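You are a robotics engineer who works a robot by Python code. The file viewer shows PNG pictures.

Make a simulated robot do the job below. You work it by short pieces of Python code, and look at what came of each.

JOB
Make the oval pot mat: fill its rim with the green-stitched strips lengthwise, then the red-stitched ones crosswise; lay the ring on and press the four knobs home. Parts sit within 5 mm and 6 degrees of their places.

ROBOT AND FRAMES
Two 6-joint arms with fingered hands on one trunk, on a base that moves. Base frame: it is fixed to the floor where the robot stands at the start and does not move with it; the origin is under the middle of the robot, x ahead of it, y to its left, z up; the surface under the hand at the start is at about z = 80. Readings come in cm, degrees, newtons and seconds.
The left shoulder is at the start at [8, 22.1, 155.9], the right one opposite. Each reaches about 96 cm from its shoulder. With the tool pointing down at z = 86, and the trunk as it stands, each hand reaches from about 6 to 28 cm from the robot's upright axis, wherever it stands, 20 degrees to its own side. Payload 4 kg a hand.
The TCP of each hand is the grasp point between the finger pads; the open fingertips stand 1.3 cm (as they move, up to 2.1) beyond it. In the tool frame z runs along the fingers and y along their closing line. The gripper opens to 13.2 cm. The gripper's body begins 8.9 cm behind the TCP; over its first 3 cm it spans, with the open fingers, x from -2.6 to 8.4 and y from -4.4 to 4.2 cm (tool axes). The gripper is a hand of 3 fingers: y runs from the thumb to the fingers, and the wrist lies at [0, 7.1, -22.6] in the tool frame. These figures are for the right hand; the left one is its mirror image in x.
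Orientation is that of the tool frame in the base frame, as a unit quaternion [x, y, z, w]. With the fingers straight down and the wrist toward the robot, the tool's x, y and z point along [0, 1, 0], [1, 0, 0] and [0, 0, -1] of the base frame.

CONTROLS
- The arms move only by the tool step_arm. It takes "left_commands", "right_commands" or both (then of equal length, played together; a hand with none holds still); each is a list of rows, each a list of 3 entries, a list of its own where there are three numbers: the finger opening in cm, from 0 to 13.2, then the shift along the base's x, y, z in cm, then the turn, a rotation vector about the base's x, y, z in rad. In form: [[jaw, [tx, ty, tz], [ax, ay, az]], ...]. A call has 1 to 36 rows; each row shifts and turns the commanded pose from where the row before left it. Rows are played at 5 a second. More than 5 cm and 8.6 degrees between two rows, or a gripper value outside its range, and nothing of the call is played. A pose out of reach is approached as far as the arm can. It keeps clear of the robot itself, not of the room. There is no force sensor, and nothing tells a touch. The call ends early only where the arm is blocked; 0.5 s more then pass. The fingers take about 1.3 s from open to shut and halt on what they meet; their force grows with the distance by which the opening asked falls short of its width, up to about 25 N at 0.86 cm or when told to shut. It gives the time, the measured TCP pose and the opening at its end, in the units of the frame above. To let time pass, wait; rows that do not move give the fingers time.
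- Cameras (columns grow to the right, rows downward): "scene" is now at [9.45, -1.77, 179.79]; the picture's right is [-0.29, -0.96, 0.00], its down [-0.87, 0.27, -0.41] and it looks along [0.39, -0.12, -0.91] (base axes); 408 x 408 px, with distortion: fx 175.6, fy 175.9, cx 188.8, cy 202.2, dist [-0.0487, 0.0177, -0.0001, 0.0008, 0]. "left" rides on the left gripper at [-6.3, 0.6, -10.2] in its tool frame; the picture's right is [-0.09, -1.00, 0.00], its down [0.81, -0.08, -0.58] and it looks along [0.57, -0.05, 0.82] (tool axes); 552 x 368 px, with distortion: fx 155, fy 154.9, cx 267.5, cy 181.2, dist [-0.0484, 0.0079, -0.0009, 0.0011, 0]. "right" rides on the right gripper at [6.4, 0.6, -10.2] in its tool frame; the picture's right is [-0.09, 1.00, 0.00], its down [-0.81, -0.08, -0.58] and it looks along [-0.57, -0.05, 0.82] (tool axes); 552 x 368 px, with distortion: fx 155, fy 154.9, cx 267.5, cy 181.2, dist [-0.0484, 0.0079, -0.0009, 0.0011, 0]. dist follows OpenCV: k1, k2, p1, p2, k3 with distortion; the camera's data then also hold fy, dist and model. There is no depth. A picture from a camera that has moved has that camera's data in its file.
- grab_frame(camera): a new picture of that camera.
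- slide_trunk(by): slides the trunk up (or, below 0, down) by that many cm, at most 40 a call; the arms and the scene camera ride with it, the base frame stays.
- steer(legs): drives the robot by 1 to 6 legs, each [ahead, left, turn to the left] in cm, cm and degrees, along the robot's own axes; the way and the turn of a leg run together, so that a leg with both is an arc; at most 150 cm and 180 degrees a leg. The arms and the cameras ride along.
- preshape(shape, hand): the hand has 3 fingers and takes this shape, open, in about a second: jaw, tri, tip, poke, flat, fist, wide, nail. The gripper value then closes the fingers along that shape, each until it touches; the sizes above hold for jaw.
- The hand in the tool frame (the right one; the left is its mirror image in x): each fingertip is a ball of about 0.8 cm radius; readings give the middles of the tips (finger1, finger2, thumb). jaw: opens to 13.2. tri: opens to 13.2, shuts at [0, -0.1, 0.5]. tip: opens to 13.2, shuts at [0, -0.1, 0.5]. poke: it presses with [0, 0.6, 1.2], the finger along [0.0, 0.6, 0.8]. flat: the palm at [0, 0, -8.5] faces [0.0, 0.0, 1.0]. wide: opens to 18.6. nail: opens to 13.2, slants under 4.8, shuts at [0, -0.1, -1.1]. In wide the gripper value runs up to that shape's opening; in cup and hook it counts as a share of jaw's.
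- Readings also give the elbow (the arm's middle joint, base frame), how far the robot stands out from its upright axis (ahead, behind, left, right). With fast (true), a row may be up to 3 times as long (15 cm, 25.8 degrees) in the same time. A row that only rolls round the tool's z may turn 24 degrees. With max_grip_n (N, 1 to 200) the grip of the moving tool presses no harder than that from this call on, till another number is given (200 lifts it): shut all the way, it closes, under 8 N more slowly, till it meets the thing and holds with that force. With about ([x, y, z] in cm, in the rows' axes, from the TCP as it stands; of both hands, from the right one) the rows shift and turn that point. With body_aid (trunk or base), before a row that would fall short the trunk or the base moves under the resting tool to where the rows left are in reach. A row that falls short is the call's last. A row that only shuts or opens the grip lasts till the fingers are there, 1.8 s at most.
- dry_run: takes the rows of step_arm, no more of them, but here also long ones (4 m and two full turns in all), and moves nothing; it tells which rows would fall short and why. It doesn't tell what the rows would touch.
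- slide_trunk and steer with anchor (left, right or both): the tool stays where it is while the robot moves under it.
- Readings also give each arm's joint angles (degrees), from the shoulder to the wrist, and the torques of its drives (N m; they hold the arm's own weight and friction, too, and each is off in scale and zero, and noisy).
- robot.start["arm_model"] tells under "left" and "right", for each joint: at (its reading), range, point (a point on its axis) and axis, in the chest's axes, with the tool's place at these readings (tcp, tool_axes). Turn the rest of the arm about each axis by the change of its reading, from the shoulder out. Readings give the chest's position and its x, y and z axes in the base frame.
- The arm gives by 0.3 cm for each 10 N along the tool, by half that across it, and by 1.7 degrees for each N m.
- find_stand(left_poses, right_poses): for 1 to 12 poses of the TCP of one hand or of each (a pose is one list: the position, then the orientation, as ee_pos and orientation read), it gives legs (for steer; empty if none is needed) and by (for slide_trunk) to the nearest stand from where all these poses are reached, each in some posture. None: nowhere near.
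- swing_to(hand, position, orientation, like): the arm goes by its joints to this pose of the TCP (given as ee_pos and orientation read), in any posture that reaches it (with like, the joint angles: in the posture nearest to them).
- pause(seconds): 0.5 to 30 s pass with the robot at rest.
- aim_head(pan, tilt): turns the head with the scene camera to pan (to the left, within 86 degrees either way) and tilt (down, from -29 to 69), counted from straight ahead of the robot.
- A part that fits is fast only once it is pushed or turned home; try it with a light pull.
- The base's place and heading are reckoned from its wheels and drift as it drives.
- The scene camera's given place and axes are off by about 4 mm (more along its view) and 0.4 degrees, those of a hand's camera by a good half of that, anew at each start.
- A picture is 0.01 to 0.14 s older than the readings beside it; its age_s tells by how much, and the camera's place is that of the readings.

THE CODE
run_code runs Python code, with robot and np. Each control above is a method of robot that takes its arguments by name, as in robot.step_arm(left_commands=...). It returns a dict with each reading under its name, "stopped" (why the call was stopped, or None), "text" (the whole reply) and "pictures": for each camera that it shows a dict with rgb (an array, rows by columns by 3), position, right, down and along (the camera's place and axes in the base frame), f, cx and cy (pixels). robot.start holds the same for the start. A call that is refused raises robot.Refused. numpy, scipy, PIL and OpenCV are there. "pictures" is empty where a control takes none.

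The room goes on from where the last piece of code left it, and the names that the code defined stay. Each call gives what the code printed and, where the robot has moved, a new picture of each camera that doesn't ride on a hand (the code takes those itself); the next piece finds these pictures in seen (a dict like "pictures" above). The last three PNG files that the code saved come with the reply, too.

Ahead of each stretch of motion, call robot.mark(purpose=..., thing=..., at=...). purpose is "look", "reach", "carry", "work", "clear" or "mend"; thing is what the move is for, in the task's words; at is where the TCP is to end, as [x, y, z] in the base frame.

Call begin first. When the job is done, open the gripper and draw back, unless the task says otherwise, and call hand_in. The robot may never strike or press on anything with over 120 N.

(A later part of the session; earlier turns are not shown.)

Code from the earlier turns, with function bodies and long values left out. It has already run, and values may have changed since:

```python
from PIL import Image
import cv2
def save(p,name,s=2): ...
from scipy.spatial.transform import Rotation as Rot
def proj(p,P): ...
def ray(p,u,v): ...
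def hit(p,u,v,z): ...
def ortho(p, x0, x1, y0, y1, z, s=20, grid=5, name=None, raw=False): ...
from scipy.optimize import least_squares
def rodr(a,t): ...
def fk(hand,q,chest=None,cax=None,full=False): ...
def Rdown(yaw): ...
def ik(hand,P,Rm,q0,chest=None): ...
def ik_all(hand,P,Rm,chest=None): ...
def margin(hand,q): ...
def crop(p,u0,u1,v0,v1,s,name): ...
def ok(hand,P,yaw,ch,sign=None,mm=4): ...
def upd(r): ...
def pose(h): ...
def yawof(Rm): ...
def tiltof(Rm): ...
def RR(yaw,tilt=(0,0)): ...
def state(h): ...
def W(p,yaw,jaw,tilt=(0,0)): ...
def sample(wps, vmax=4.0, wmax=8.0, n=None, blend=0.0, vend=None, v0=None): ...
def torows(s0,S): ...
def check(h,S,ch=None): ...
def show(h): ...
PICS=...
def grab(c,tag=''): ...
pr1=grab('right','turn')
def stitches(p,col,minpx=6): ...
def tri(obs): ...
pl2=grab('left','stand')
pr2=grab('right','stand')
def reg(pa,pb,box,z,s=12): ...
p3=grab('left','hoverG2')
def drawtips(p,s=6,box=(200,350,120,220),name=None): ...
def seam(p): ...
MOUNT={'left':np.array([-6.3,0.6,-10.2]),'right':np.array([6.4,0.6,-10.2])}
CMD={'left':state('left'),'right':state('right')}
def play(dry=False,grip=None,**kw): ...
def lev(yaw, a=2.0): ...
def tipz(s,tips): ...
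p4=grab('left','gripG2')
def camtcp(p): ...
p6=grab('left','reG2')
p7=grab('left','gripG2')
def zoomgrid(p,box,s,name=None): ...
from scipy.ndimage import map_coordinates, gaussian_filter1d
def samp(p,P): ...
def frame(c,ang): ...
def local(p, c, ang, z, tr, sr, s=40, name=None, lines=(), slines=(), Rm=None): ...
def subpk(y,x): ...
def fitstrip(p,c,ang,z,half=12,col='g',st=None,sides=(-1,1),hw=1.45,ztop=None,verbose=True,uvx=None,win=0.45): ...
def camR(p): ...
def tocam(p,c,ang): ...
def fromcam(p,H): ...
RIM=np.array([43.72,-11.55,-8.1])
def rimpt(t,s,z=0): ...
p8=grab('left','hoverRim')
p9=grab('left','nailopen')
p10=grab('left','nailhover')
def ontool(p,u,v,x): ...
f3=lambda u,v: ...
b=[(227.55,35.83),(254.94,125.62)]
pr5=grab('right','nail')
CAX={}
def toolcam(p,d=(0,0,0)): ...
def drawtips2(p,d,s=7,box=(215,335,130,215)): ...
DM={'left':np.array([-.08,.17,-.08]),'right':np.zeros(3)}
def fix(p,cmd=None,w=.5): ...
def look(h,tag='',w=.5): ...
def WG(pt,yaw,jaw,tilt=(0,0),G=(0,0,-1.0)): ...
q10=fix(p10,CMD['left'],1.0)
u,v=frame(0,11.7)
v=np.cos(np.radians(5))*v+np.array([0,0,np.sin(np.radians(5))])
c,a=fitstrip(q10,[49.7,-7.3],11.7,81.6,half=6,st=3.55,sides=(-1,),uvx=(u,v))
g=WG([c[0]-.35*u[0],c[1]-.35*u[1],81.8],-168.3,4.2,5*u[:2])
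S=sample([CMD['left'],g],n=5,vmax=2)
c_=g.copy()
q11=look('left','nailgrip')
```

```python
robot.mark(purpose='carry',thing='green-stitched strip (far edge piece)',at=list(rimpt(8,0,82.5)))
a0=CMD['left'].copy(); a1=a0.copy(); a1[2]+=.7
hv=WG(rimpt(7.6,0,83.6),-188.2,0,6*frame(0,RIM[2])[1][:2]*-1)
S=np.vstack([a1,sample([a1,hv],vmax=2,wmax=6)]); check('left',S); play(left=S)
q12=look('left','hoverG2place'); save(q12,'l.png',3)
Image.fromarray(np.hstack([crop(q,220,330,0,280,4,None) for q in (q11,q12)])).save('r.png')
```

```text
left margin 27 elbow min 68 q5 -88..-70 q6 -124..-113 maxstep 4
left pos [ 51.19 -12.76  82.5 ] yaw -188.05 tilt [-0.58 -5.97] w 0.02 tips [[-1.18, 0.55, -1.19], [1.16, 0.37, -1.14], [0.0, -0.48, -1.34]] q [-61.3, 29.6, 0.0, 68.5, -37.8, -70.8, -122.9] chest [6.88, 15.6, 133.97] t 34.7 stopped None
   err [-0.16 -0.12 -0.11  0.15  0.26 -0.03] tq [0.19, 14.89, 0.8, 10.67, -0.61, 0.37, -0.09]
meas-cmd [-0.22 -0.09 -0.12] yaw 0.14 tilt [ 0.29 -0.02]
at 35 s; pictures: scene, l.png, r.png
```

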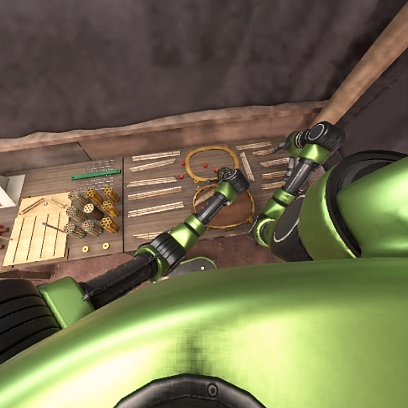

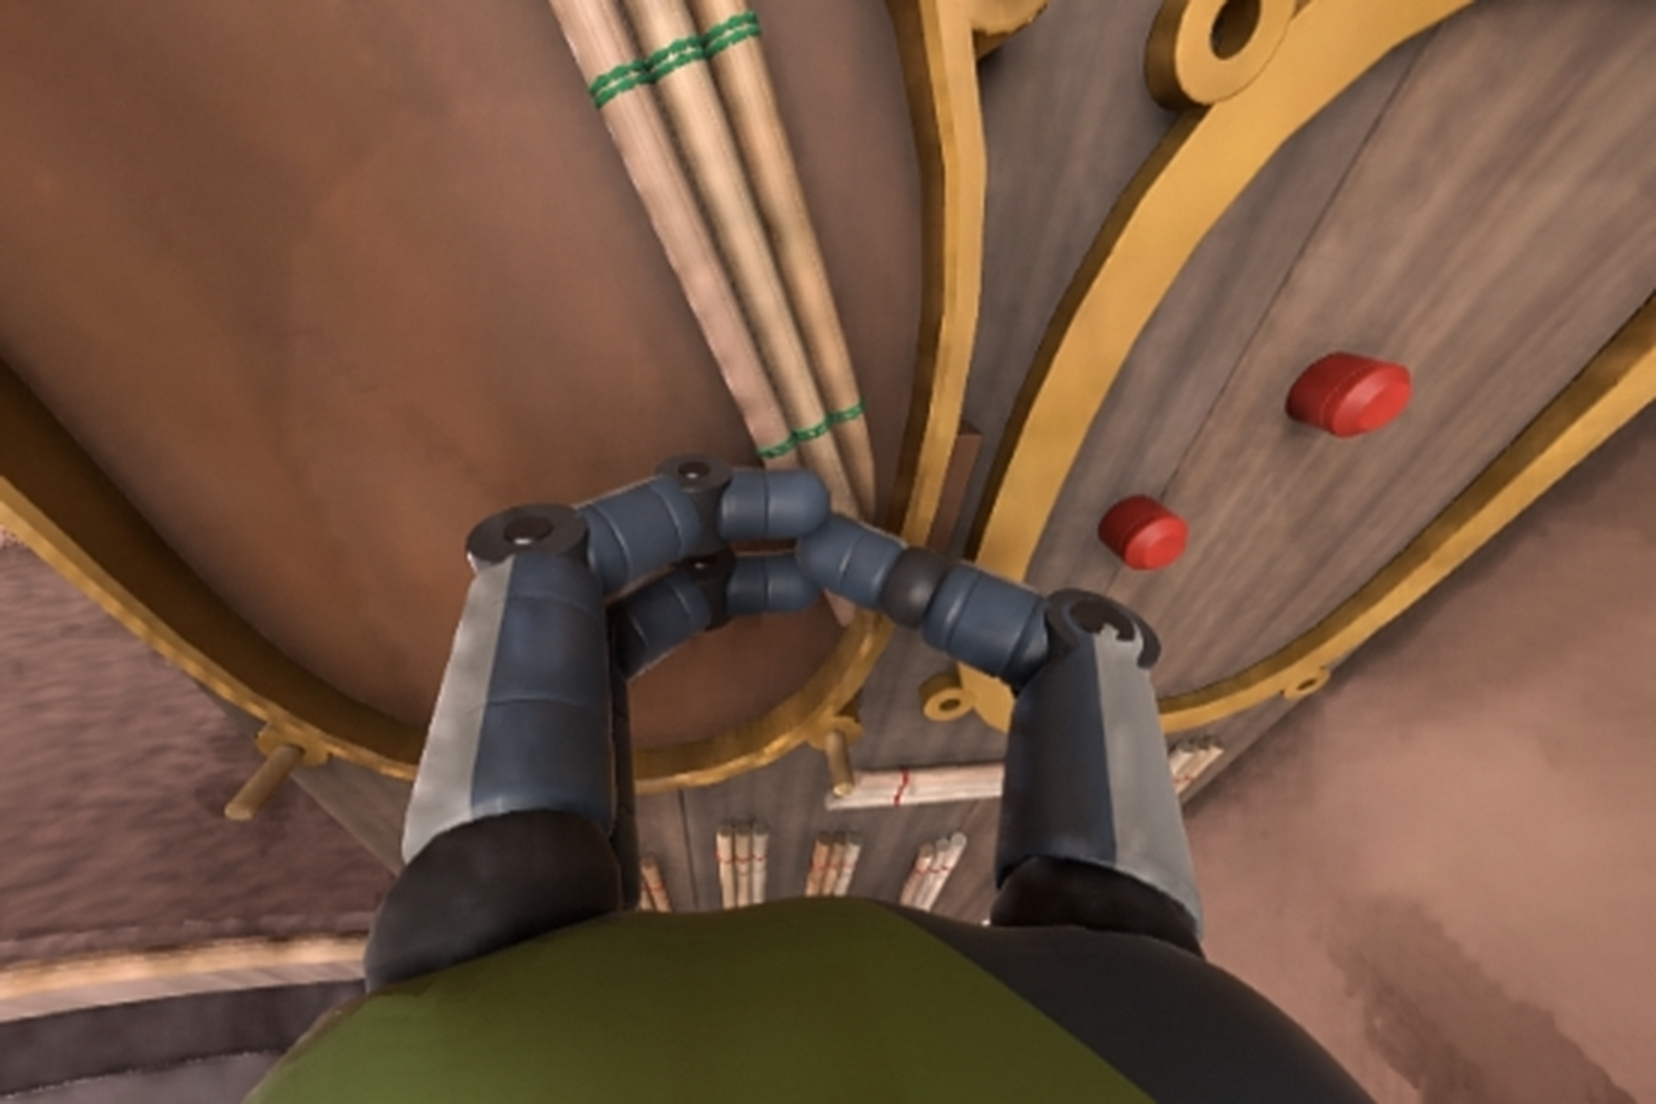

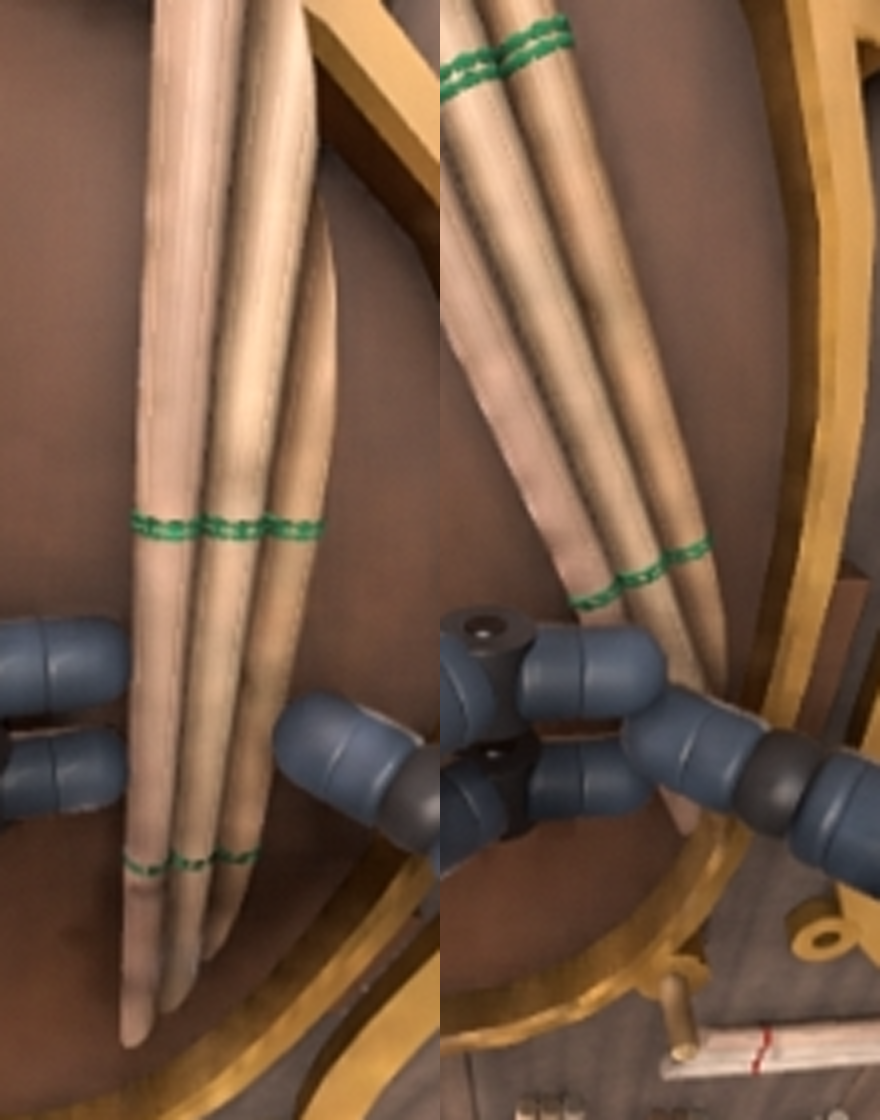

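```python
def stitchline(p,c,u,v,n,sd,st,col='g',hw=1.2):
    # returns pixel points along a stitch (at t=-0.97,0,0.97: the crowns of the reeds)
    out=[]
    for t in (-.97,0,.97):
        Sx=sd*st+np.arange(-1.0,1.0,.02)
        P=c+n*.45+(t+np.linspace(-.2,.2,5))[:,None,None]*u+Sx[None,:,None]*v
        I=samp(p,P)
        if np.isnan(I).any(): continue
        I=I.mean(0); w=(I[:,1]-I[:,0])/(I[:,1]+I[:,0]); w=w if col=='g' else -w; w=w-np.median(w)
        if w.max()<.04: continue
        w=np.clip(w-.3*w.max(),0,None); s0=(w*Sx).sum()/w.sum(); out.append((t,proj(p,c+n*.45+t*u+s0*v)))
    return out
def fit5(p,c,ang,pitch,st,half,col='g',sides=(-1,1),hshort=None,roll=0,wid=2.91,verbose=True):
    x=np.r_[c,ang,pitch]
    def ax(x):
        Rm=rodr([0,0,1],np.radians(x[3]))@rodr([1,0,0],np.radians(x[4]))@rodr([0,1,0],np.radians(roll)); return Rm.T
    for it in range(3):
        u,v,n=ax(x); c=x[:3]; T=np.arange(-2.2,2.2,.02); E=[]
        for sd in (-1,1):
            hh=half if sd in sides else hshort
            for s0 in np.arange(-hh+.25,hh,.5):
                if abs(abs(s0)-st)<.5: continue
                I=samp(p,c+T[:,None,None]*u+(s0+np.linspace(-.15,.15,3))[None,:,None]*v)
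                if np.isnan(I).any(): continue
                I=I.mean(1); g=gaussian_filter1d(I[:,0]*.6+I[:,1]*.4,2,order=1)
                m=np.abs(T-sd*1.45)<.35; o=(T*sd>1.0)&(T*sd<1.9)
                if ((I[o,2]>I[o,0]*.93)&(I[o,0]<130)).any(): continue
                t,a=subpk(-sd*g[m],T[m])
                if a>.5: E.append((sd,ray(p,*proj(p,c+t*u+s0*v))))
        Sp=[(sd,ray(p,*uv)) for sd in (-1,1) for t,uv in stitchline(p,c,u,v,n,sd,st,col)]
        o=p['position']
        def res(x):
            u,v,n=ax(x); c=x[:3]; r=[]
            for sd,d in E:
                P=o+d*((c-o)@n)/(d@n); r.append(((P-c)@u-sd*wid/2)/.02)
            for sd,d in Sp:
                P=o+d*((c+.45*n-o)@n)/(d@n); r.append(((P-c)@v-sd*st)/.02)
            r.append((x[4]-pitch)/10)
            return np.array(r)
        r=least_squares(res,x,loss='soft_l1'); x=r.x
    if verbose: print('fit5',x.round(2),'n',len(E),len(Sp),'mad %.3f'%(np.median(np.abs(r.fun))*.02))
    return x,ax(x)
def inhand(q,x,A):
    P,Rm=q['tcp']; print('  in tool: centre',(Rm.T@(x[:3]-P)).round(2),'along',(Rm.T@A[1]).round(3),'tips',q['tips'])
q7=fix(p7); x,A=fit5(q7,[46.2,24.05,80.5],-2.4,0,3.55,9,sides=(-1,),hshort=3); inhand(q7,x,A)
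q6=fix(p6); x,A=fit5(q6,[46.05,24.05,80.5],-2.8,0,3.55,9,sides=(-1,),hshort=3); inhand(q6,x,A)
x,A=fit5(q10,[49.7,-7.1,81.6],11.7,5,3.55,9,sides=(-1,),hshort=3); inhand(q10,x,A)
x,A=fit5(q11,[49.4,-7.15,81.6],11.7,5,3.55,9,sides=(-1,),hshort=3); inhand(q11,x,A)
print([hit(q12,u,v,82) for u,v,n in stitches(q12,'g',30)][:2])
crop(q11,455,552,0,45,14,'r.png'); crop(p10,400,490,0,50,14,'s.png');
```

```text
fit5 [46.13 24.08 80.34 -2.38 -0.65] n 34 6 mad 0.008
  in tool: centre [-0.2  -0.05  1.1 ] along [-1.     0.009  0.015] tips [[-1.2, 2.09, 0.51], [1.21, 2.21, 0.54], [-0.08, -2.25, 0.31]]
fit5 [46.01 24.07 80.31 -2.63 -0.97] n 44 6 mad 0.011
  in tool: centre [-0.17  0.07  1.09] along [-1.     0.005  0.021] tips [[-1.24, 2.77, 0.51], [1.2, 2.72, 0.53], [0.04, -2.77, 0.41]]
fit5 [49.72 -7.16 81.3  11.8   2.86] n 44 6 mad 0.010
  in tool: centre [-0.22 -0.1   4.56] along [-0.999 -0.002 -0.052] tips [[-1.2, 3.05, -0.91], [1.19, 3.02, -1.01], [0.01, -3.09, -1.03]]
fit5 [49.41 -7.28 81.33 12.65  2.38] n 33 6 mad 0.007
  in tool: centre [ 0.09 -0.1  -0.52] along [-0.999  0.013  0.047] tips [[-1.11, 2.08, -1.14], [1.17, 2.0, -1.05], [0.04, -2.14, -1.22]]
[array([ 51.39925768, -10.47883111,  82.        ]), array([  36.79590911, -165.04689588,   82.        ])]
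at 35 s; pictures: r.png, s.png
```

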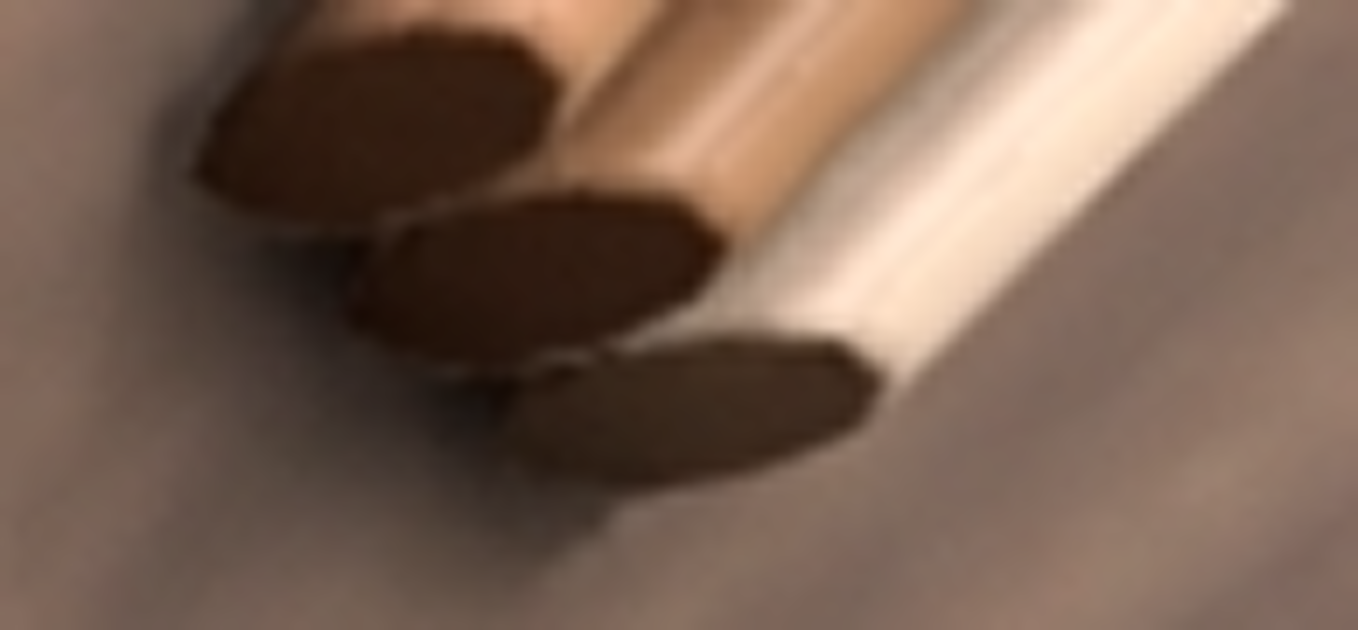

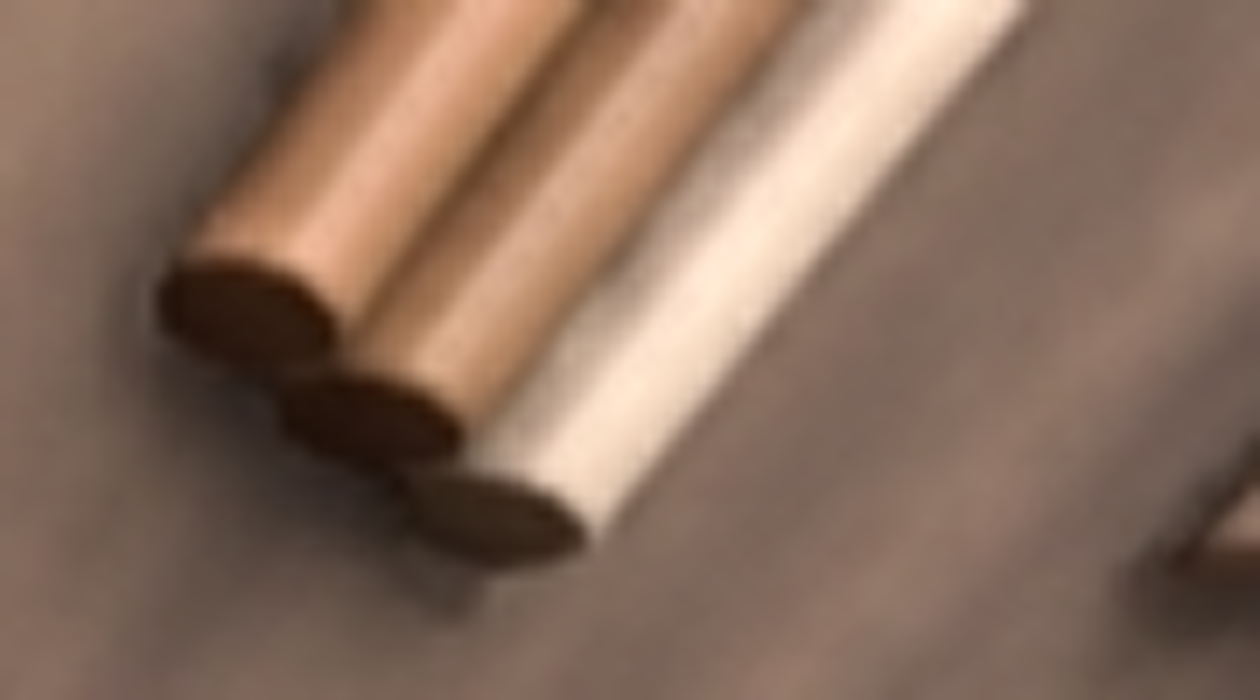

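```python
print(stitches(q12,'g',30)); print(hit(q12,225,19,82.0),hit(q12,270,143,81.5))
c=(hit(q12,225,19,82.0)+hit(q12,270,143,81.5))/2; d=hit(q12,225,19,82.0)-hit(q12,270,143,81.5); a=np.degrees(np.arctan2(-d[0],d[1])); c[2]=81.3
x,A=fit5(q12,c,a,4,3.55,6,sides=(-1,),hshort=3)
def torim(P):
    u,v=frame(0,RIM[2]); d=np.array([P[0]-RIM[0],P[1]-RIM[1],0]); return np.array([d@u,d@v]).round(2)
print(torim(x[:3]))
local(q10,RIM,RIM[2],82.1,(-13,13),(-16,16),44,'r.png',lines=(-10.5,0,10.5),slines=(-13.5,0,13.5));
local(q12,RIM,RIM[2],82.1,(-13,13),(-16,16),44,'l.png',lines=(-10.5,0,10.5),slines=(-13.5,0,13.5));
```

```text
[(np.float64(270.00108842491534), np.float64(143.34079722426068), 162), (np.float64(257.60799380855195), np.float64(361.6107179095586), 102), (np.float64(413.13116203669216), np.float64(363.3948019959818), 31)]
[49.41602614 -3.79514481 82.        ] [ 51.4513003  -10.65317338  81.5       ]
fit5 [50.35 -7.16 81.5  17.21  2.3 ] n 25 4 mad 0.008
[5.94 5.28]
at 35 s; pictures: r.png, l.png
```

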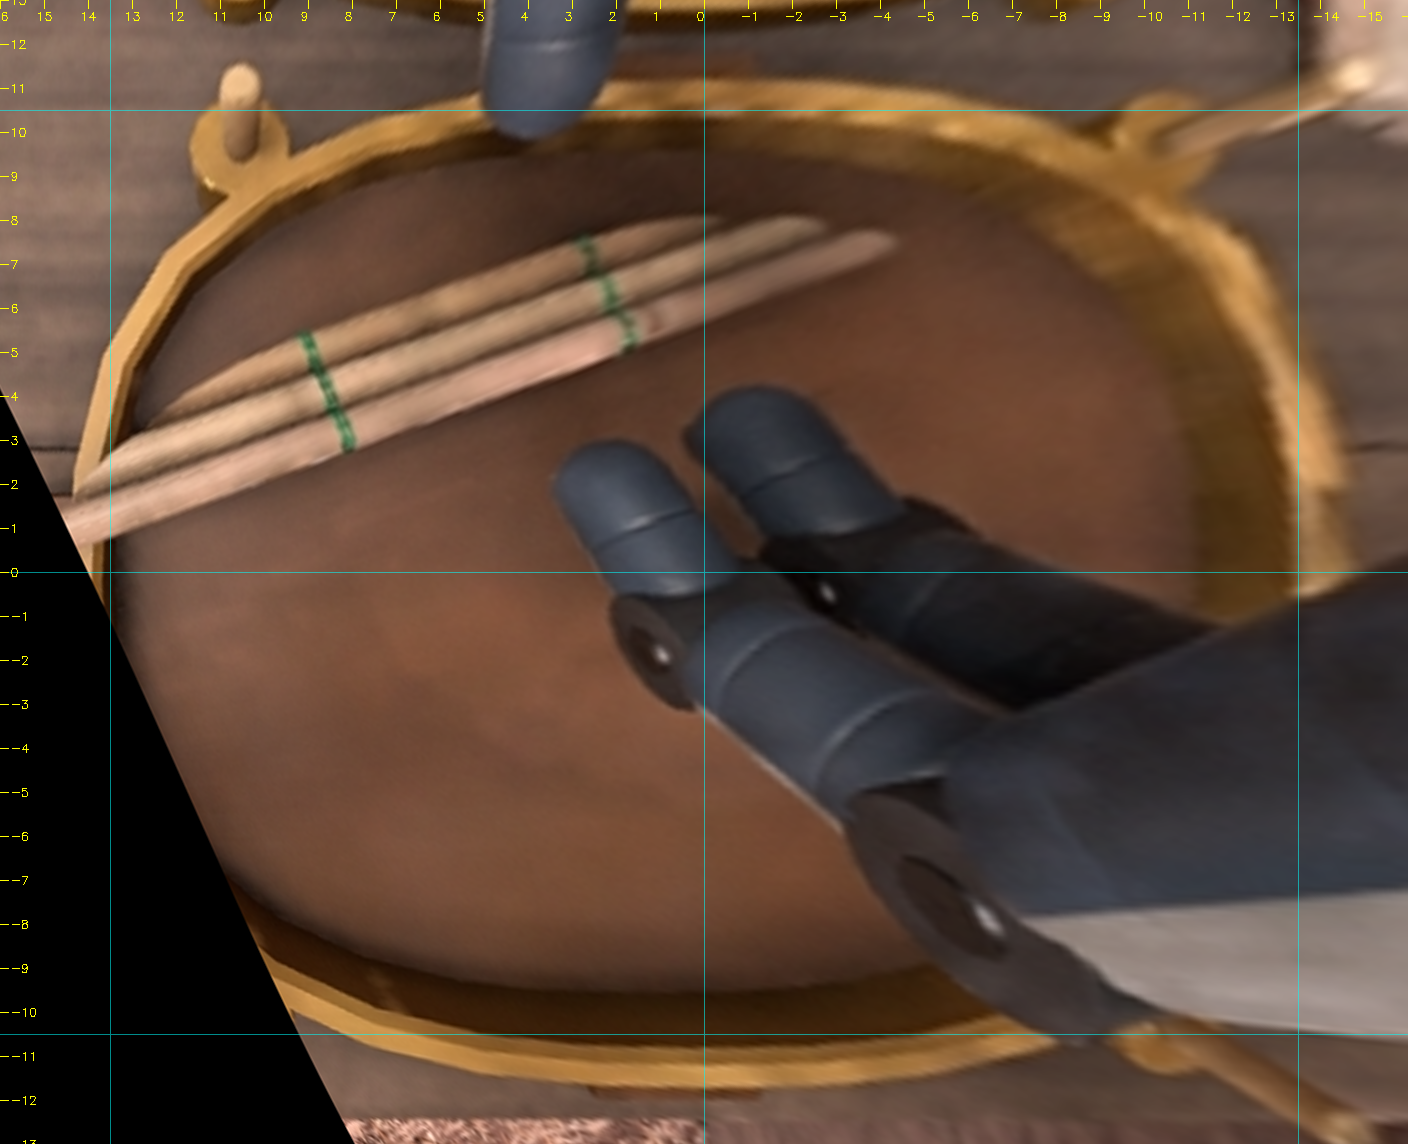

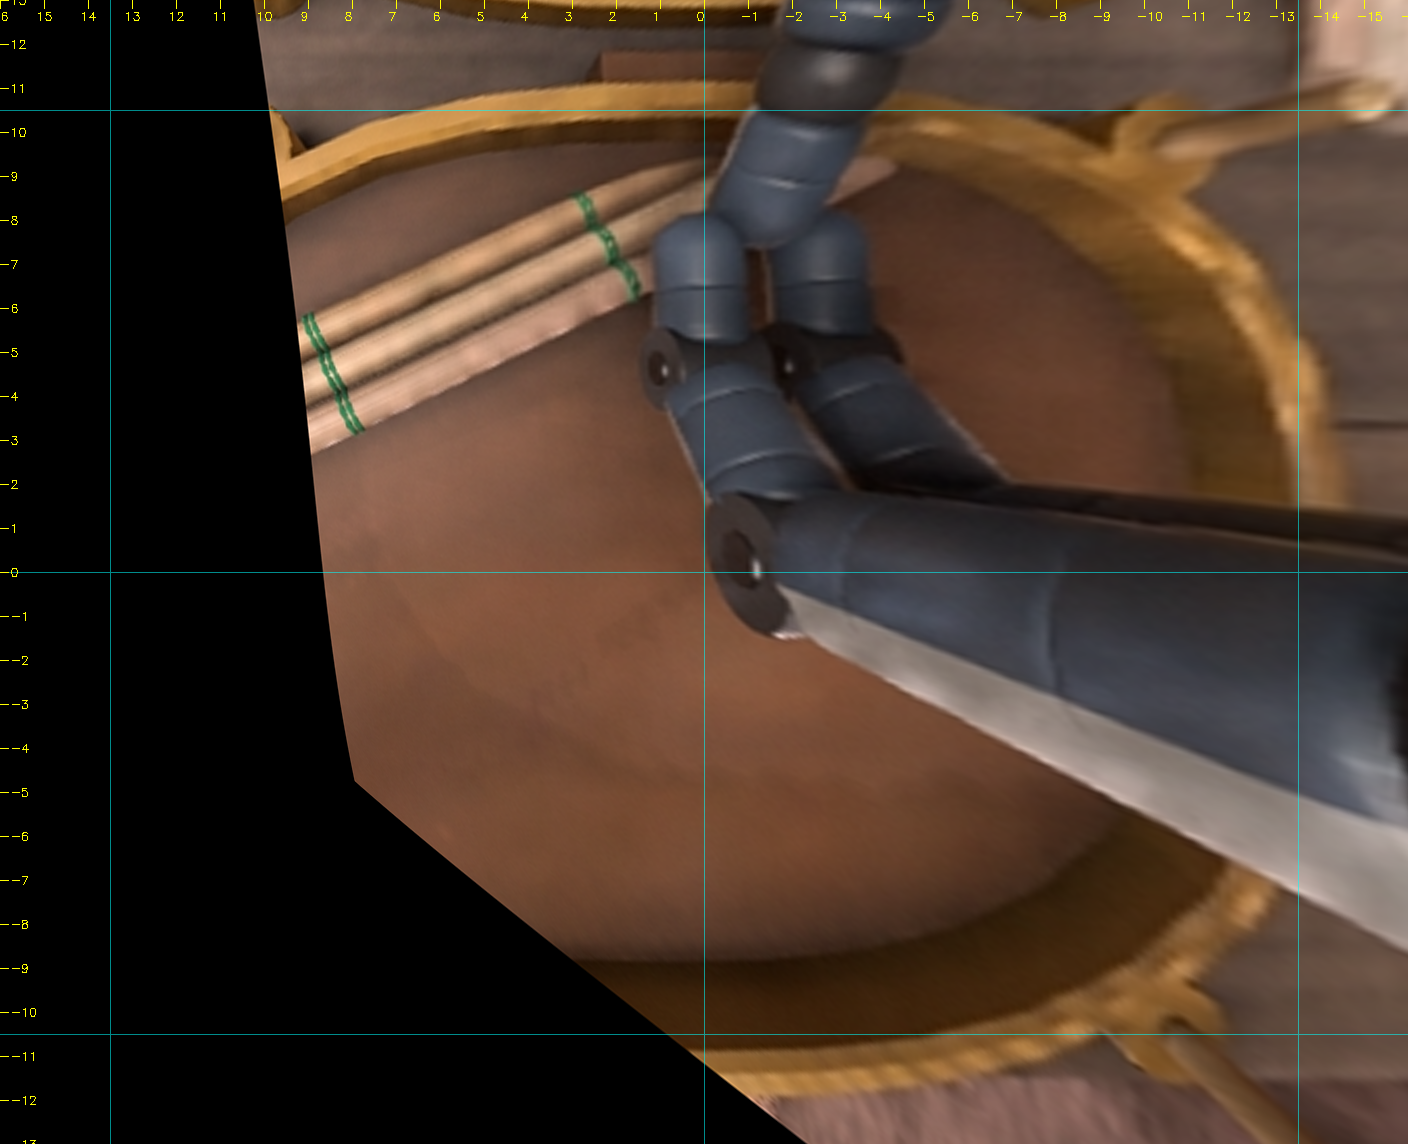

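```python
def sup(a,b,n,th):
    c,s=np.cos(th),np.sin(th); r=(np.abs(c/a)**n+np.abs(s/b)**n)**(-1/n)
    t,ss=r*c,r*s; gx=np.sign(t)*np.abs(t/a)**(n-1)/a; gy=np.sign(ss)*np.abs(ss/b)**(n-1)/b; g=np.hypot(gx,gy)
    return t,ss,gx/g,gy/g
def pert(p,d):
    q=dict(p); Rm=Rot.from_rotvec(np.radians(d[3:6])).as_matrix(); q['position']=p['position']+d[:3]
    for k in('right','down','along'): q[k]=Rm@p[k]
    return q
TH=np.radians(np.arange(0,360,2.5))
def rimcurve(G,pose_,kind,th,extra=0):
    a,b,n,w,zt,zf,ch=G; t,s,nx,ny=sup(a,b,n,th); off={'out':w,'in':0,'floor':0}[kind]+extra; z={'out':zt,'in':zt-ch,'floor':zf}[kind]
    u,v=frame(0,pose_[2]); off=np.asarray(off)
    P=np.array([pose_[0],pose_[1],z])+(t+off*nx)[...,None]*u+(s+off*ny)[...,None]*v
    return P,nx[...,None]*u+ny[...,None]*v
def rimedges(p,G,pose_,win=.45,kinds=('out','in','floor'),ths=TH):
    E=[]; X=np.arange(-win-.2,win+.2,.025)
    for kind in kinds:
        for th in ths:
            P0,N=rimcurve(G,pose_,kind,np.array([th])); P0=P0[0];N=N[0]
            t,s,_,_=sup(G[0],G[1],G[2],np.array([th]))
            if kind=='out' and np.hypot(abs(t[0])-9.3,abs(s[0])-9.8)<2.3: continue
            d=P0-p['position']; dist=np.linalg.norm(d)
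            if dist>42 or -d[2]/dist<.4: continue
            if kind=='floor' and (d@N)/(-d[2])<.25: continue
            Tn=np.cross([0,0,1],N)
            I=samp(p,P0+X[:,None,None]*N+np.array([-.15,0,.15])[None,:,None]*Tn)
            if np.isnan(I).any(): continue
            I=I.mean(1)
            if (I[:,2]>I[:,0]*.86).any() or (I[:,1]>I[:,0]*.95).any() or I[:,2].max()>135: continue
            if kind=='floor': f=-I[:,2]; sg=1
            else: f=I[:,1]-I[:,2]; sg=-1 if kind=='out' else 1
            g=gaussian_filter1d(f,2,order=1)*sg; m=np.abs(X)<win; x0,amp=subpk(g[m],X[m])
            if amp>(.6 if kind=='floor' else 1.2): E.append((kind,th,ray(p,*proj(p,P0+x0*N)),dist))
    return E
def rimres(p,d,E,G,pose_):
    out=[]
    Rm=Rot.from_rotvec(np.radians(d[3:6])).as_matrix(); o=p['position']+d[:3]
    for kind in('out','in','floor'):
        e=[x for x in E if x[0]==kind]
        if not e: continue
        th=np.array([x[1] for x in e]); D=np.array([x[2] for x in e])@Rm.T; dist=np.array([x[3] for x in e])
        P0,N=rimcurve(G,pose_,kind,th); P=o+D*((P0[:,2]-o[2])/D[:,2])[:,None]
        out.append(((P-P0)*N).sum(1)/(.05+.003*dist*np.abs(1/D[:,2])))
    return np.concatenate(out) if out else np.zeros(0)
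views=[fix(p8),fix(p10),q11,q12,fix(p3),fix(pl2),fix(PICS[1]|{'cam':'right'}),fix(pr1),fix(pr2)]
G=np.array([10.5,13.5,2.8,.8,82.1,80.2,.25]); RP=np.array([43.5,-11.5,-8.1]); D=np.zeros((len(views),6))
for it in range(4):
    Es=[rimedges(pert(p,d),G,RP,.5 if it<2 else .3) for p,d in zip(views,D)]
    Es=[[(k,th,Rot.from_rotvec(np.radians(d[3:6])).as_matrix().T@r,ds) for k,th,r,ds in E] for E,d in zip(Es,D)]
    def res(x):
        G=x[:7];RP=x[7:10];D=x[10:].reshape(-1,6)
        r=[rimres(p,d,E,G,RP) for p,d,E in zip(views,D,Es)]; r=np.concatenate(r); r=np.sign(r)*np.sqrt(np.log1p(r*r))*.6
        sg=np.array([[.08]*3+[.15]*3]*6+[[.25]*3+[.25]*3]*3)
        return np.r_[r,(D/sg).ravel(),(G[6]-.25)/.1]
    r=least_squares(res,np.r_[G,RP,D.ravel()]); G=r.x[:7];RP=r.x[7:10];D=r.x[10:].reshape(-1,6)
    print(G.round(2),RP.round(2),[len(E) for E in Es])
print(D.round(2)); print(np.sqrt(np.diag(np.linalg.inv(r.jac.T@r.jac)))[:10].round(2))
def drawrim(p,G,RP,s=3,name=None):
    im=crop(p,0,552,0,368,s,None).copy()
    for kind,col in(('out',(0,255,255)),('in',(255,0,255)),('floor',(0,255,0))):
        for u,v in np.nan_to_num(proj(p,rimcurve(G,RP,kind,TH)[0]),nan=-9):
            if abs(u)<2000 and abs(v)<2000: cv2.circle(im,(int((u+.5)*s),int((v+.5)*s)),1,col,-1)
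    if name: Image.fromarray(im).save(name)
    return im
drawrim(pert(views[1],D[1]),G,RP,3,'l.png');drawrim(pert(views[2],D[2]),G,RP,3,'r.png');
```

```text
[10.63 13.59  2.57  0.76 82.17 80.47  0.17] [ 43.43 -11.54  -8.18] [128, 207, 170, 115, 90, 58, 156, 74, 77]
[10.63 13.6   2.56  0.76 82.17 80.52  0.15] [ 43.42 -11.53  -8.27] [176, 217, 195, 144, 87, 58, 157, 75, 77]
[10.63 13.6   2.56  0.76 82.17 80.51  0.15] [ 43.43 -11.53  -8.25] [178, 216, 197, 145, 85, 54, 160, 74, 76]
[10.63 13.6   2.56  0.76 82.17 80.52  0.15] [ 43.43 -11.53  -8.25] [178, 216, 197, 145, 85, 54, 158, 74, 77]
[[ 0.04  0.02 -0.04  0.08 -0.1   0.02]
 [ 0.02  0.01  0.05  0.02  0.    0.  ]
 [-0.02 -0.02  0.02 -0.    0.01 -0.  ]
 [-0.01 -0.03 -0.04 -0.02 -0.05  0.03]
 [-0.01 -0.01 -0.01  0.01 -0.01 -0.03]
 [ 0.04  0.02 -0.01  0.03 -0.05  0.08]
 [-0.27 -0.02  0.04 -0.06  0.08 -0.02]
 [-0.19  0.    0.11  0.04  0.06  0.09]
 [-0.11  0.07  0.14  0.09  0.05  0.04]]
[0.04 0.06 0.02 0.02 0.06 0.06 0.03 0.05 0.06 0.23]
at 35 s; pictures: l.png, r.png
```

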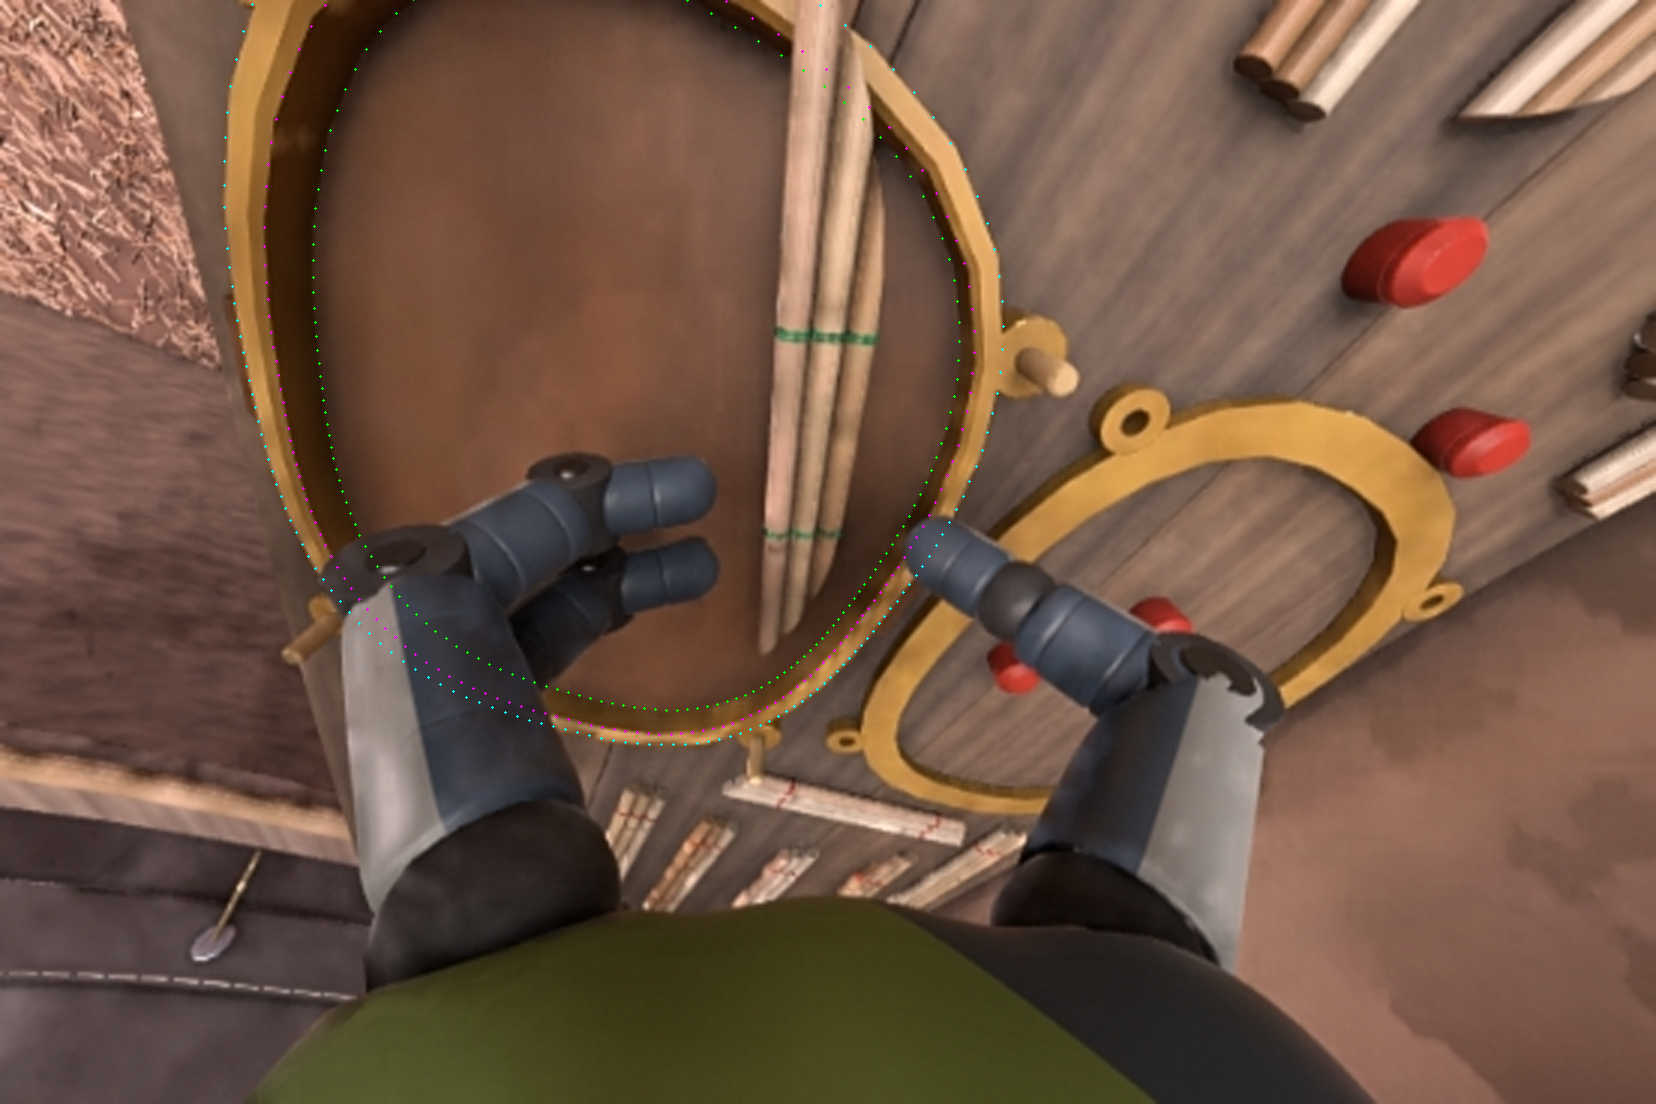

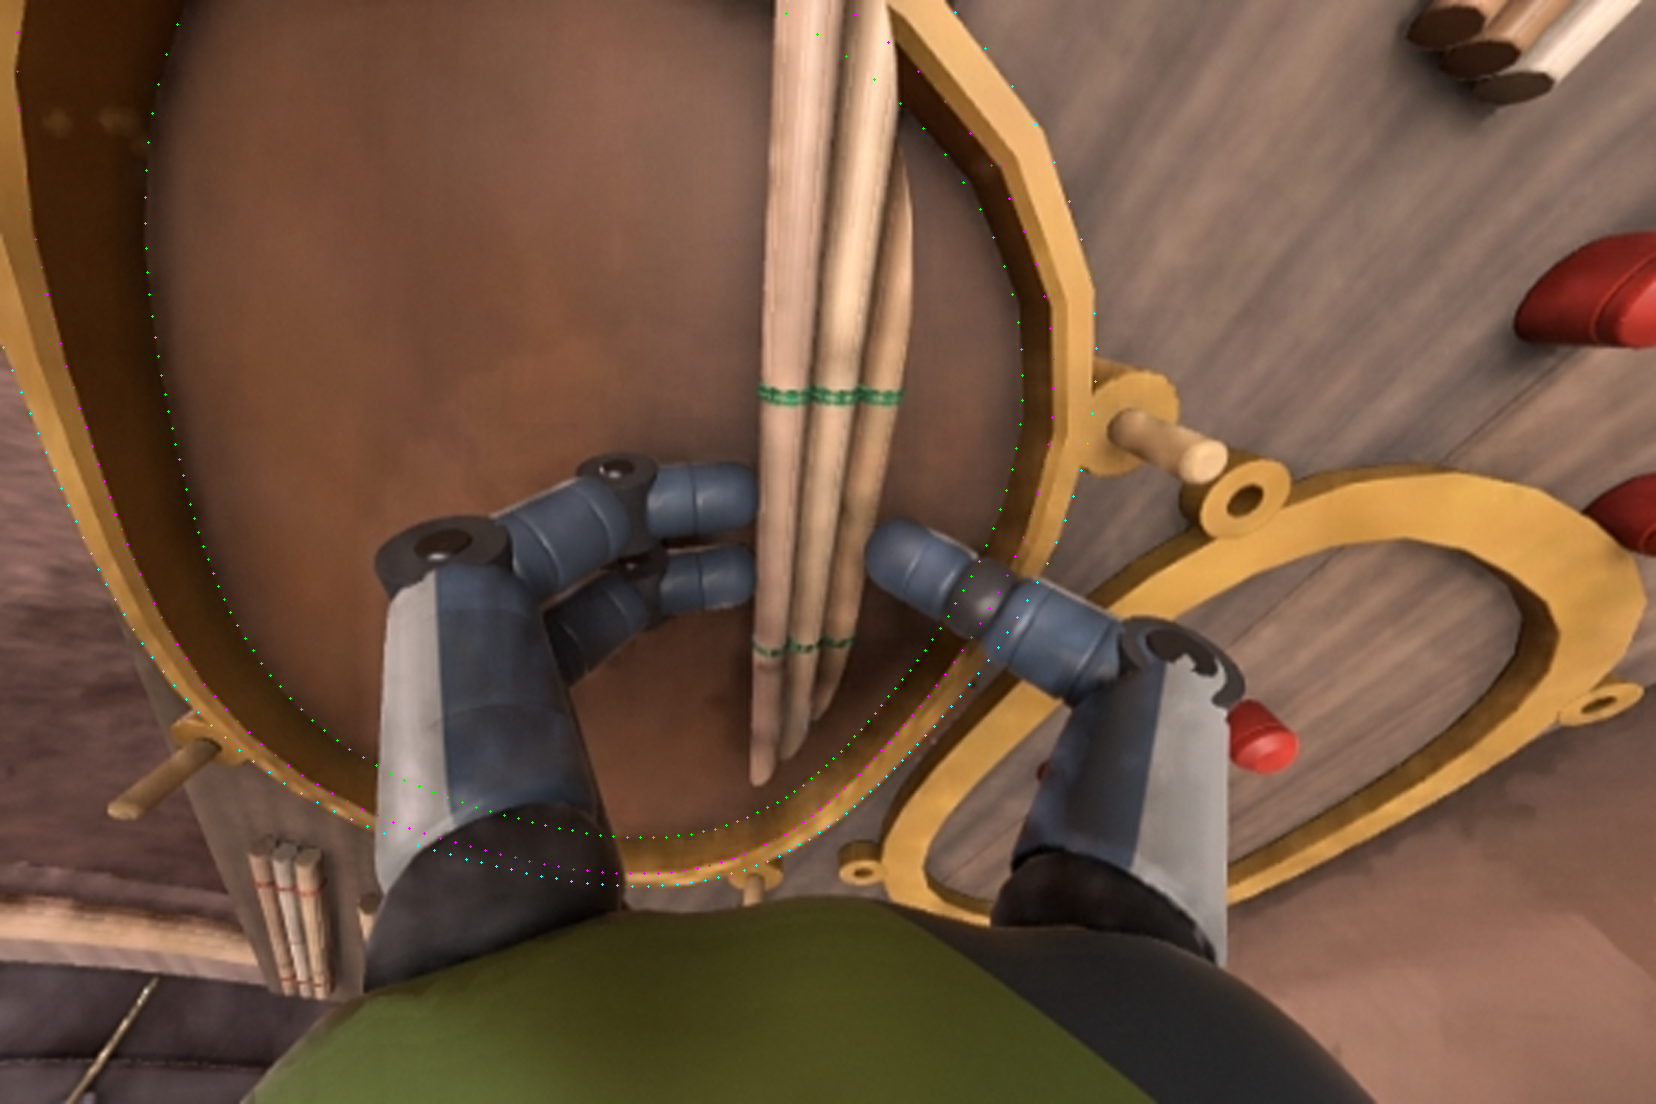

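```python
RIM=RP.copy(); GR=G.copy()
V=[pert(p,d) for p,d in zip(views,D)]
def crowns(p,c,ang,pitch,st,col='g'):
    Rm=rodr([0,0,1],np.radians(ang))@rodr([1,0,0],np.radians(pitch)); u,v,n=Rm.T
    x,A=fit5(p,c,ang,pitch,st,6,sides=(-1,),hshort=3,verbose=False)
    return {(sd,t):uv for sd in(-1,1) for t,uv in stitchline(p,x[:3],*A,sd,st,col)}
a=crowns(V[0],[49.5,-7.3,81.5],11.7,4,3.55); b=crowns(V[1],[49.7,-7.1,81.5],11.7,4,3.55)
for k in a:
    if k in b: X,e=tri([(V[0],*a[k]),(V[1],*b[k])]); print(k,X.round(2),e)
print('G1 on table')
vs=[fix(pl2),fix(p3),fix(p4),fix(p6)]
cs=[]
for p in vs:
    u,v=frame(0,-10.5); cs.append({(sd,t):uv for sd in(-1,1) for t,uv in stitchline(p,np.array([38.75,22.45,80.45]),u,v,np.array([0,0,1]),sd,3.55)})
for k in cs[0]:
    ob=[(p,*c[k]) for p,c in zip(vs,cs) if k in c]
    print(k,len(ob),[np.round(hit(p,u,v,80.85)[:2],2) for p,u,v in ob])
# end faces of the reeds, seen square on
def wall(p,c,ang,s0,tr,zr,s=120):
    u,v=frame(c,ang); T=np.linspace(tr[0],tr[1],int((tr[1]-tr[0])*s)); Z=np.linspace(zr[1],zr[0],int((zr[1]-zr[0])*s))
    P=np.array([c[0],c[1],0])+s0*v+T[None,:,None]*u+Z[:,None,None]*np.array([0,0,1.])
    uv=np.nan_to_num(proj(p,P)).astype(np.float32); im=cv2.remap(p['rgb'],uv[...,0],uv[...,1],cv2.INTER_CUBIC)
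    im=np.clip((im/255.)**.6*255,0,255).astype(np.uint8)
    for z in np.arange(np.ceil(zr[0]*5)/5,zr[1],.2): y=int((zr[1]-z)*s); cv2.line(im,(0,y),(10,y),(0,255,255),1); cv2.putText(im,'%.1f'%z,(12,y+4),0,.4,(255,255,0),1)
    return im
Image.fromarray(np.vstack([wall(p,[59.4,18.4],-6,-13.4,(-2.5,2.5),(79.4,81.6),200) for p in (V[1],V[2])])).save('r.png')
```

```text
(-1, -0.97) [ 49.41 -10.77  81.98] [array([ 0.1, -0.1]), array([-0.2,  0.1])]
(-1, 0) [ 50.32 -10.54  81.84] [array([ 0.2, -0.2]), array([-0.3,  0.1])]
(-1, 0.97) [ 51.25 -10.31  81.71] [array([ 0.3, -0.3]), array([-0.3,  0.2])]
(1, -0.97) [47.98 -3.89 82.61] [array([ 0.2, -0.3]), array([-0.2,  0.1])]
(1, 0) [48.88 -3.68 82.43] [array([ 0.3, -0.4]), array([-0.3,  0.2])]
(1, 0.97) [49.81 -3.47 82.28] [array([ 0.3, -0.5]), array([-0.4,  0.2])]
G1 on table
(-1, -0.97) 3 [array([37.15, 19.19]), array([37.15, 19.25]), array([37.11, 19.11])]
(-1, 0) 4 [array([38.11, 19.02]), array([38.11, 19.08]), array([38.07, 18.95]), array([38.21, 19.65])]
(-1, 0.97) 3 [array([39.06, 18.84]), array([39.06, 18.91]), array([39.03, 18.78])]
(1, -0.97) 4 [array([38.43, 26.13]), array([38.44, 26.21]), array([38.4 , 26.07]), array([38.42, 26.17])]
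(1, 0) 4 [array([39.39, 25.97]), array([39.4 , 26.05]), array([39.36, 25.89]), array([39.38, 25.99])]
(1, 0.97) 4 [array([40.35, 25.78]), array([40.36, 25.88]), array([40.32, 25.72]), array([40.34, 25.8 ])]
at 35 s; pictures: r.png
```

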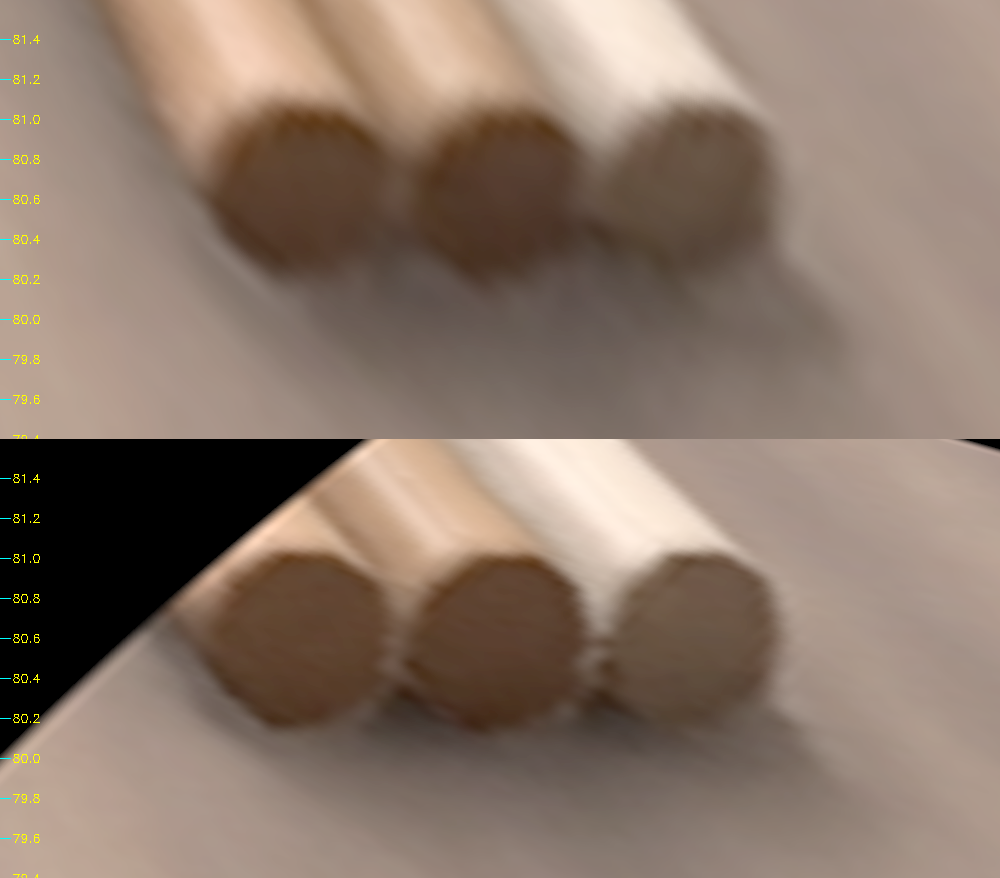

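```python
def fitrim(p,free=(0,1,2,3,4,5),verbose=True,sg=(.3,.3,.12,.15,.15,.4),ths=TH,kinds=('out','in','floor')):
    # corrects the camera pose of one picture against the known rim
    d=np.zeros(6); sg=np.array(sg)
    for it in range(3):
        E=rimedges(pert(p,d),GR,RIM,.45 if it==0 else .3,ths=ths,kinds=kinds); Rm=Rot.from_rotvec(np.radians(d[3:6])).as_matrix()
        E=[(k,th,Rm.T@r,ds) for k,th,r,ds in E]
        def res(d):
            r=rimres(p,d,E,GR,RIM); return np.r_[np.sign(r)*np.sqrt(np.log1p(r*r))*.8,d/sg]
        r=least_squares(res,d); d=r.x
    if verbose: print('rim fit: camera correction',d.round(2),'n',len(E),'sd',np.sqrt(np.diag(np.linalg.inv(r.jac.T@r.jac))).round(2))
    q=pert(p,d); P,Rm=p['tcp']; dR=Rot.from_rotvec(np.radians(d[3:6])).as_matrix()
    q['tcp']=(q['position']+dR@(P-p['position']),dR@Rm); return q
u,v=frame(0,17.2); v=np.cos(np.radians(4.8))*v+np.array([0,0,np.sin(np.radians(4.8))]); n=np.cross(u,v)
cr={(sd,t):uv for sd in(-1,1) for t,uv in stitchline(V[3],np.array([50.35,-7.16,81.7]),u,v,n,sd,3.55)}
print({k:hit(V[3],*uv,82.13+k[0]*.3).round(2) for k,uv in cr.items()})
c,a=fitstrip(V[3],[50.35,-7.16],17.2,81.7,half=6,st=3.55,sides=(-1,),uvx=(u,v),hw=1.43)
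```

```text
{(-1, -0.97): array([ 50.55, -11.09,  81.83]), (-1, 0): array([ 51.41, -10.59,  81.83]), (-1, 0.97): array([ 52.31, -10.21,  81.83])}
c [50.37 -7.2  81.7 ] ang 16.99 w 0.00 n 7 mad 0.002 stitch [-3.6  nan] dt 0.01 ds -0.05
at 35 s; pictures: none, as the robot has not moved
```

```python
robot.mark(purpose='mend',thing='green-stitched strip (far edge piece)',at=[49.7,-7.4,80.5])
CMD['left'][:3]+=[-.1,-.08,-.05]
c=np.array([50.37,-7.2,0]); u,v=frame(0,17.0); tl=4.8*u[:2]+1.5*v[:2]
h1=WG(c-.35*u+[0,0,83.7],-163,4.0,tl); g1=WG(c-.45*u+[0,0,81.95],-163,4.0,tl)
g2=WG(c-.7*u+[0,0,81.6],-163,3.4,tl,G=(0,0,-1.1)); g3=g2.copy(); g3[6]=2.5
S=sample([CMD['left'],h1,g1],vmax=2,wmax=7,blend=.5); S[:,6]=np.minimum(4.0,np.arange(1,len(S)+1)*2.0)
S=np.vstack([S,g2,g2,g3]); check('left',S); play(left=S,grip=4)
q13=look('left','nailgrip2'); q13=fitrim(q13); save(q13,'l.png',3); Image.fromarray(drawtips2(q13,DM['left'],10)).save('r.png'); print(q13['tcp'][0])
pr6=grab('right','nailgrip2'); zoomgrid(pr6,(240,330,190,280),10,'s.png');
```

```text
left margin 25 elbow min 64 q5 -90..-72 q6 -122..-108 maxstep 5
left pos [49.57 -7.35 80.66] yaw -163.02 tilt [4.18 2.75] w 2.43 tips [[-1.2, 2.02, -1.05], [1.2, 2.02, -1.04], [0.0, -2.02, -1.28]] q [-59.3, 30.4, 0.0, 65.5, -38.3, -89.5, -107.4] chest [6.87, 15.61, 133.97] t 38.3 stopped None
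   err [-0.08 -0.02  0.16 -0.02  0.02 -0.08] tq [0.17, 14.52, 1.12, 9.01, -0.69, 0.03, -0.21]
meas-cmd [-0.07  0.02  0.12] yaw -0.03 tilt [-0.06 -0.14]
rim fit: camera correction [-0.04  0.04  0.06  0.   -0.   -0.03] n 178 sd [0.06 0.05 0.03 0.12 0.14 0.27]
[49.56282403 -7.27608591 80.62903922]
at 38 s; pictures: scene, l.png, r.png, s.png
```

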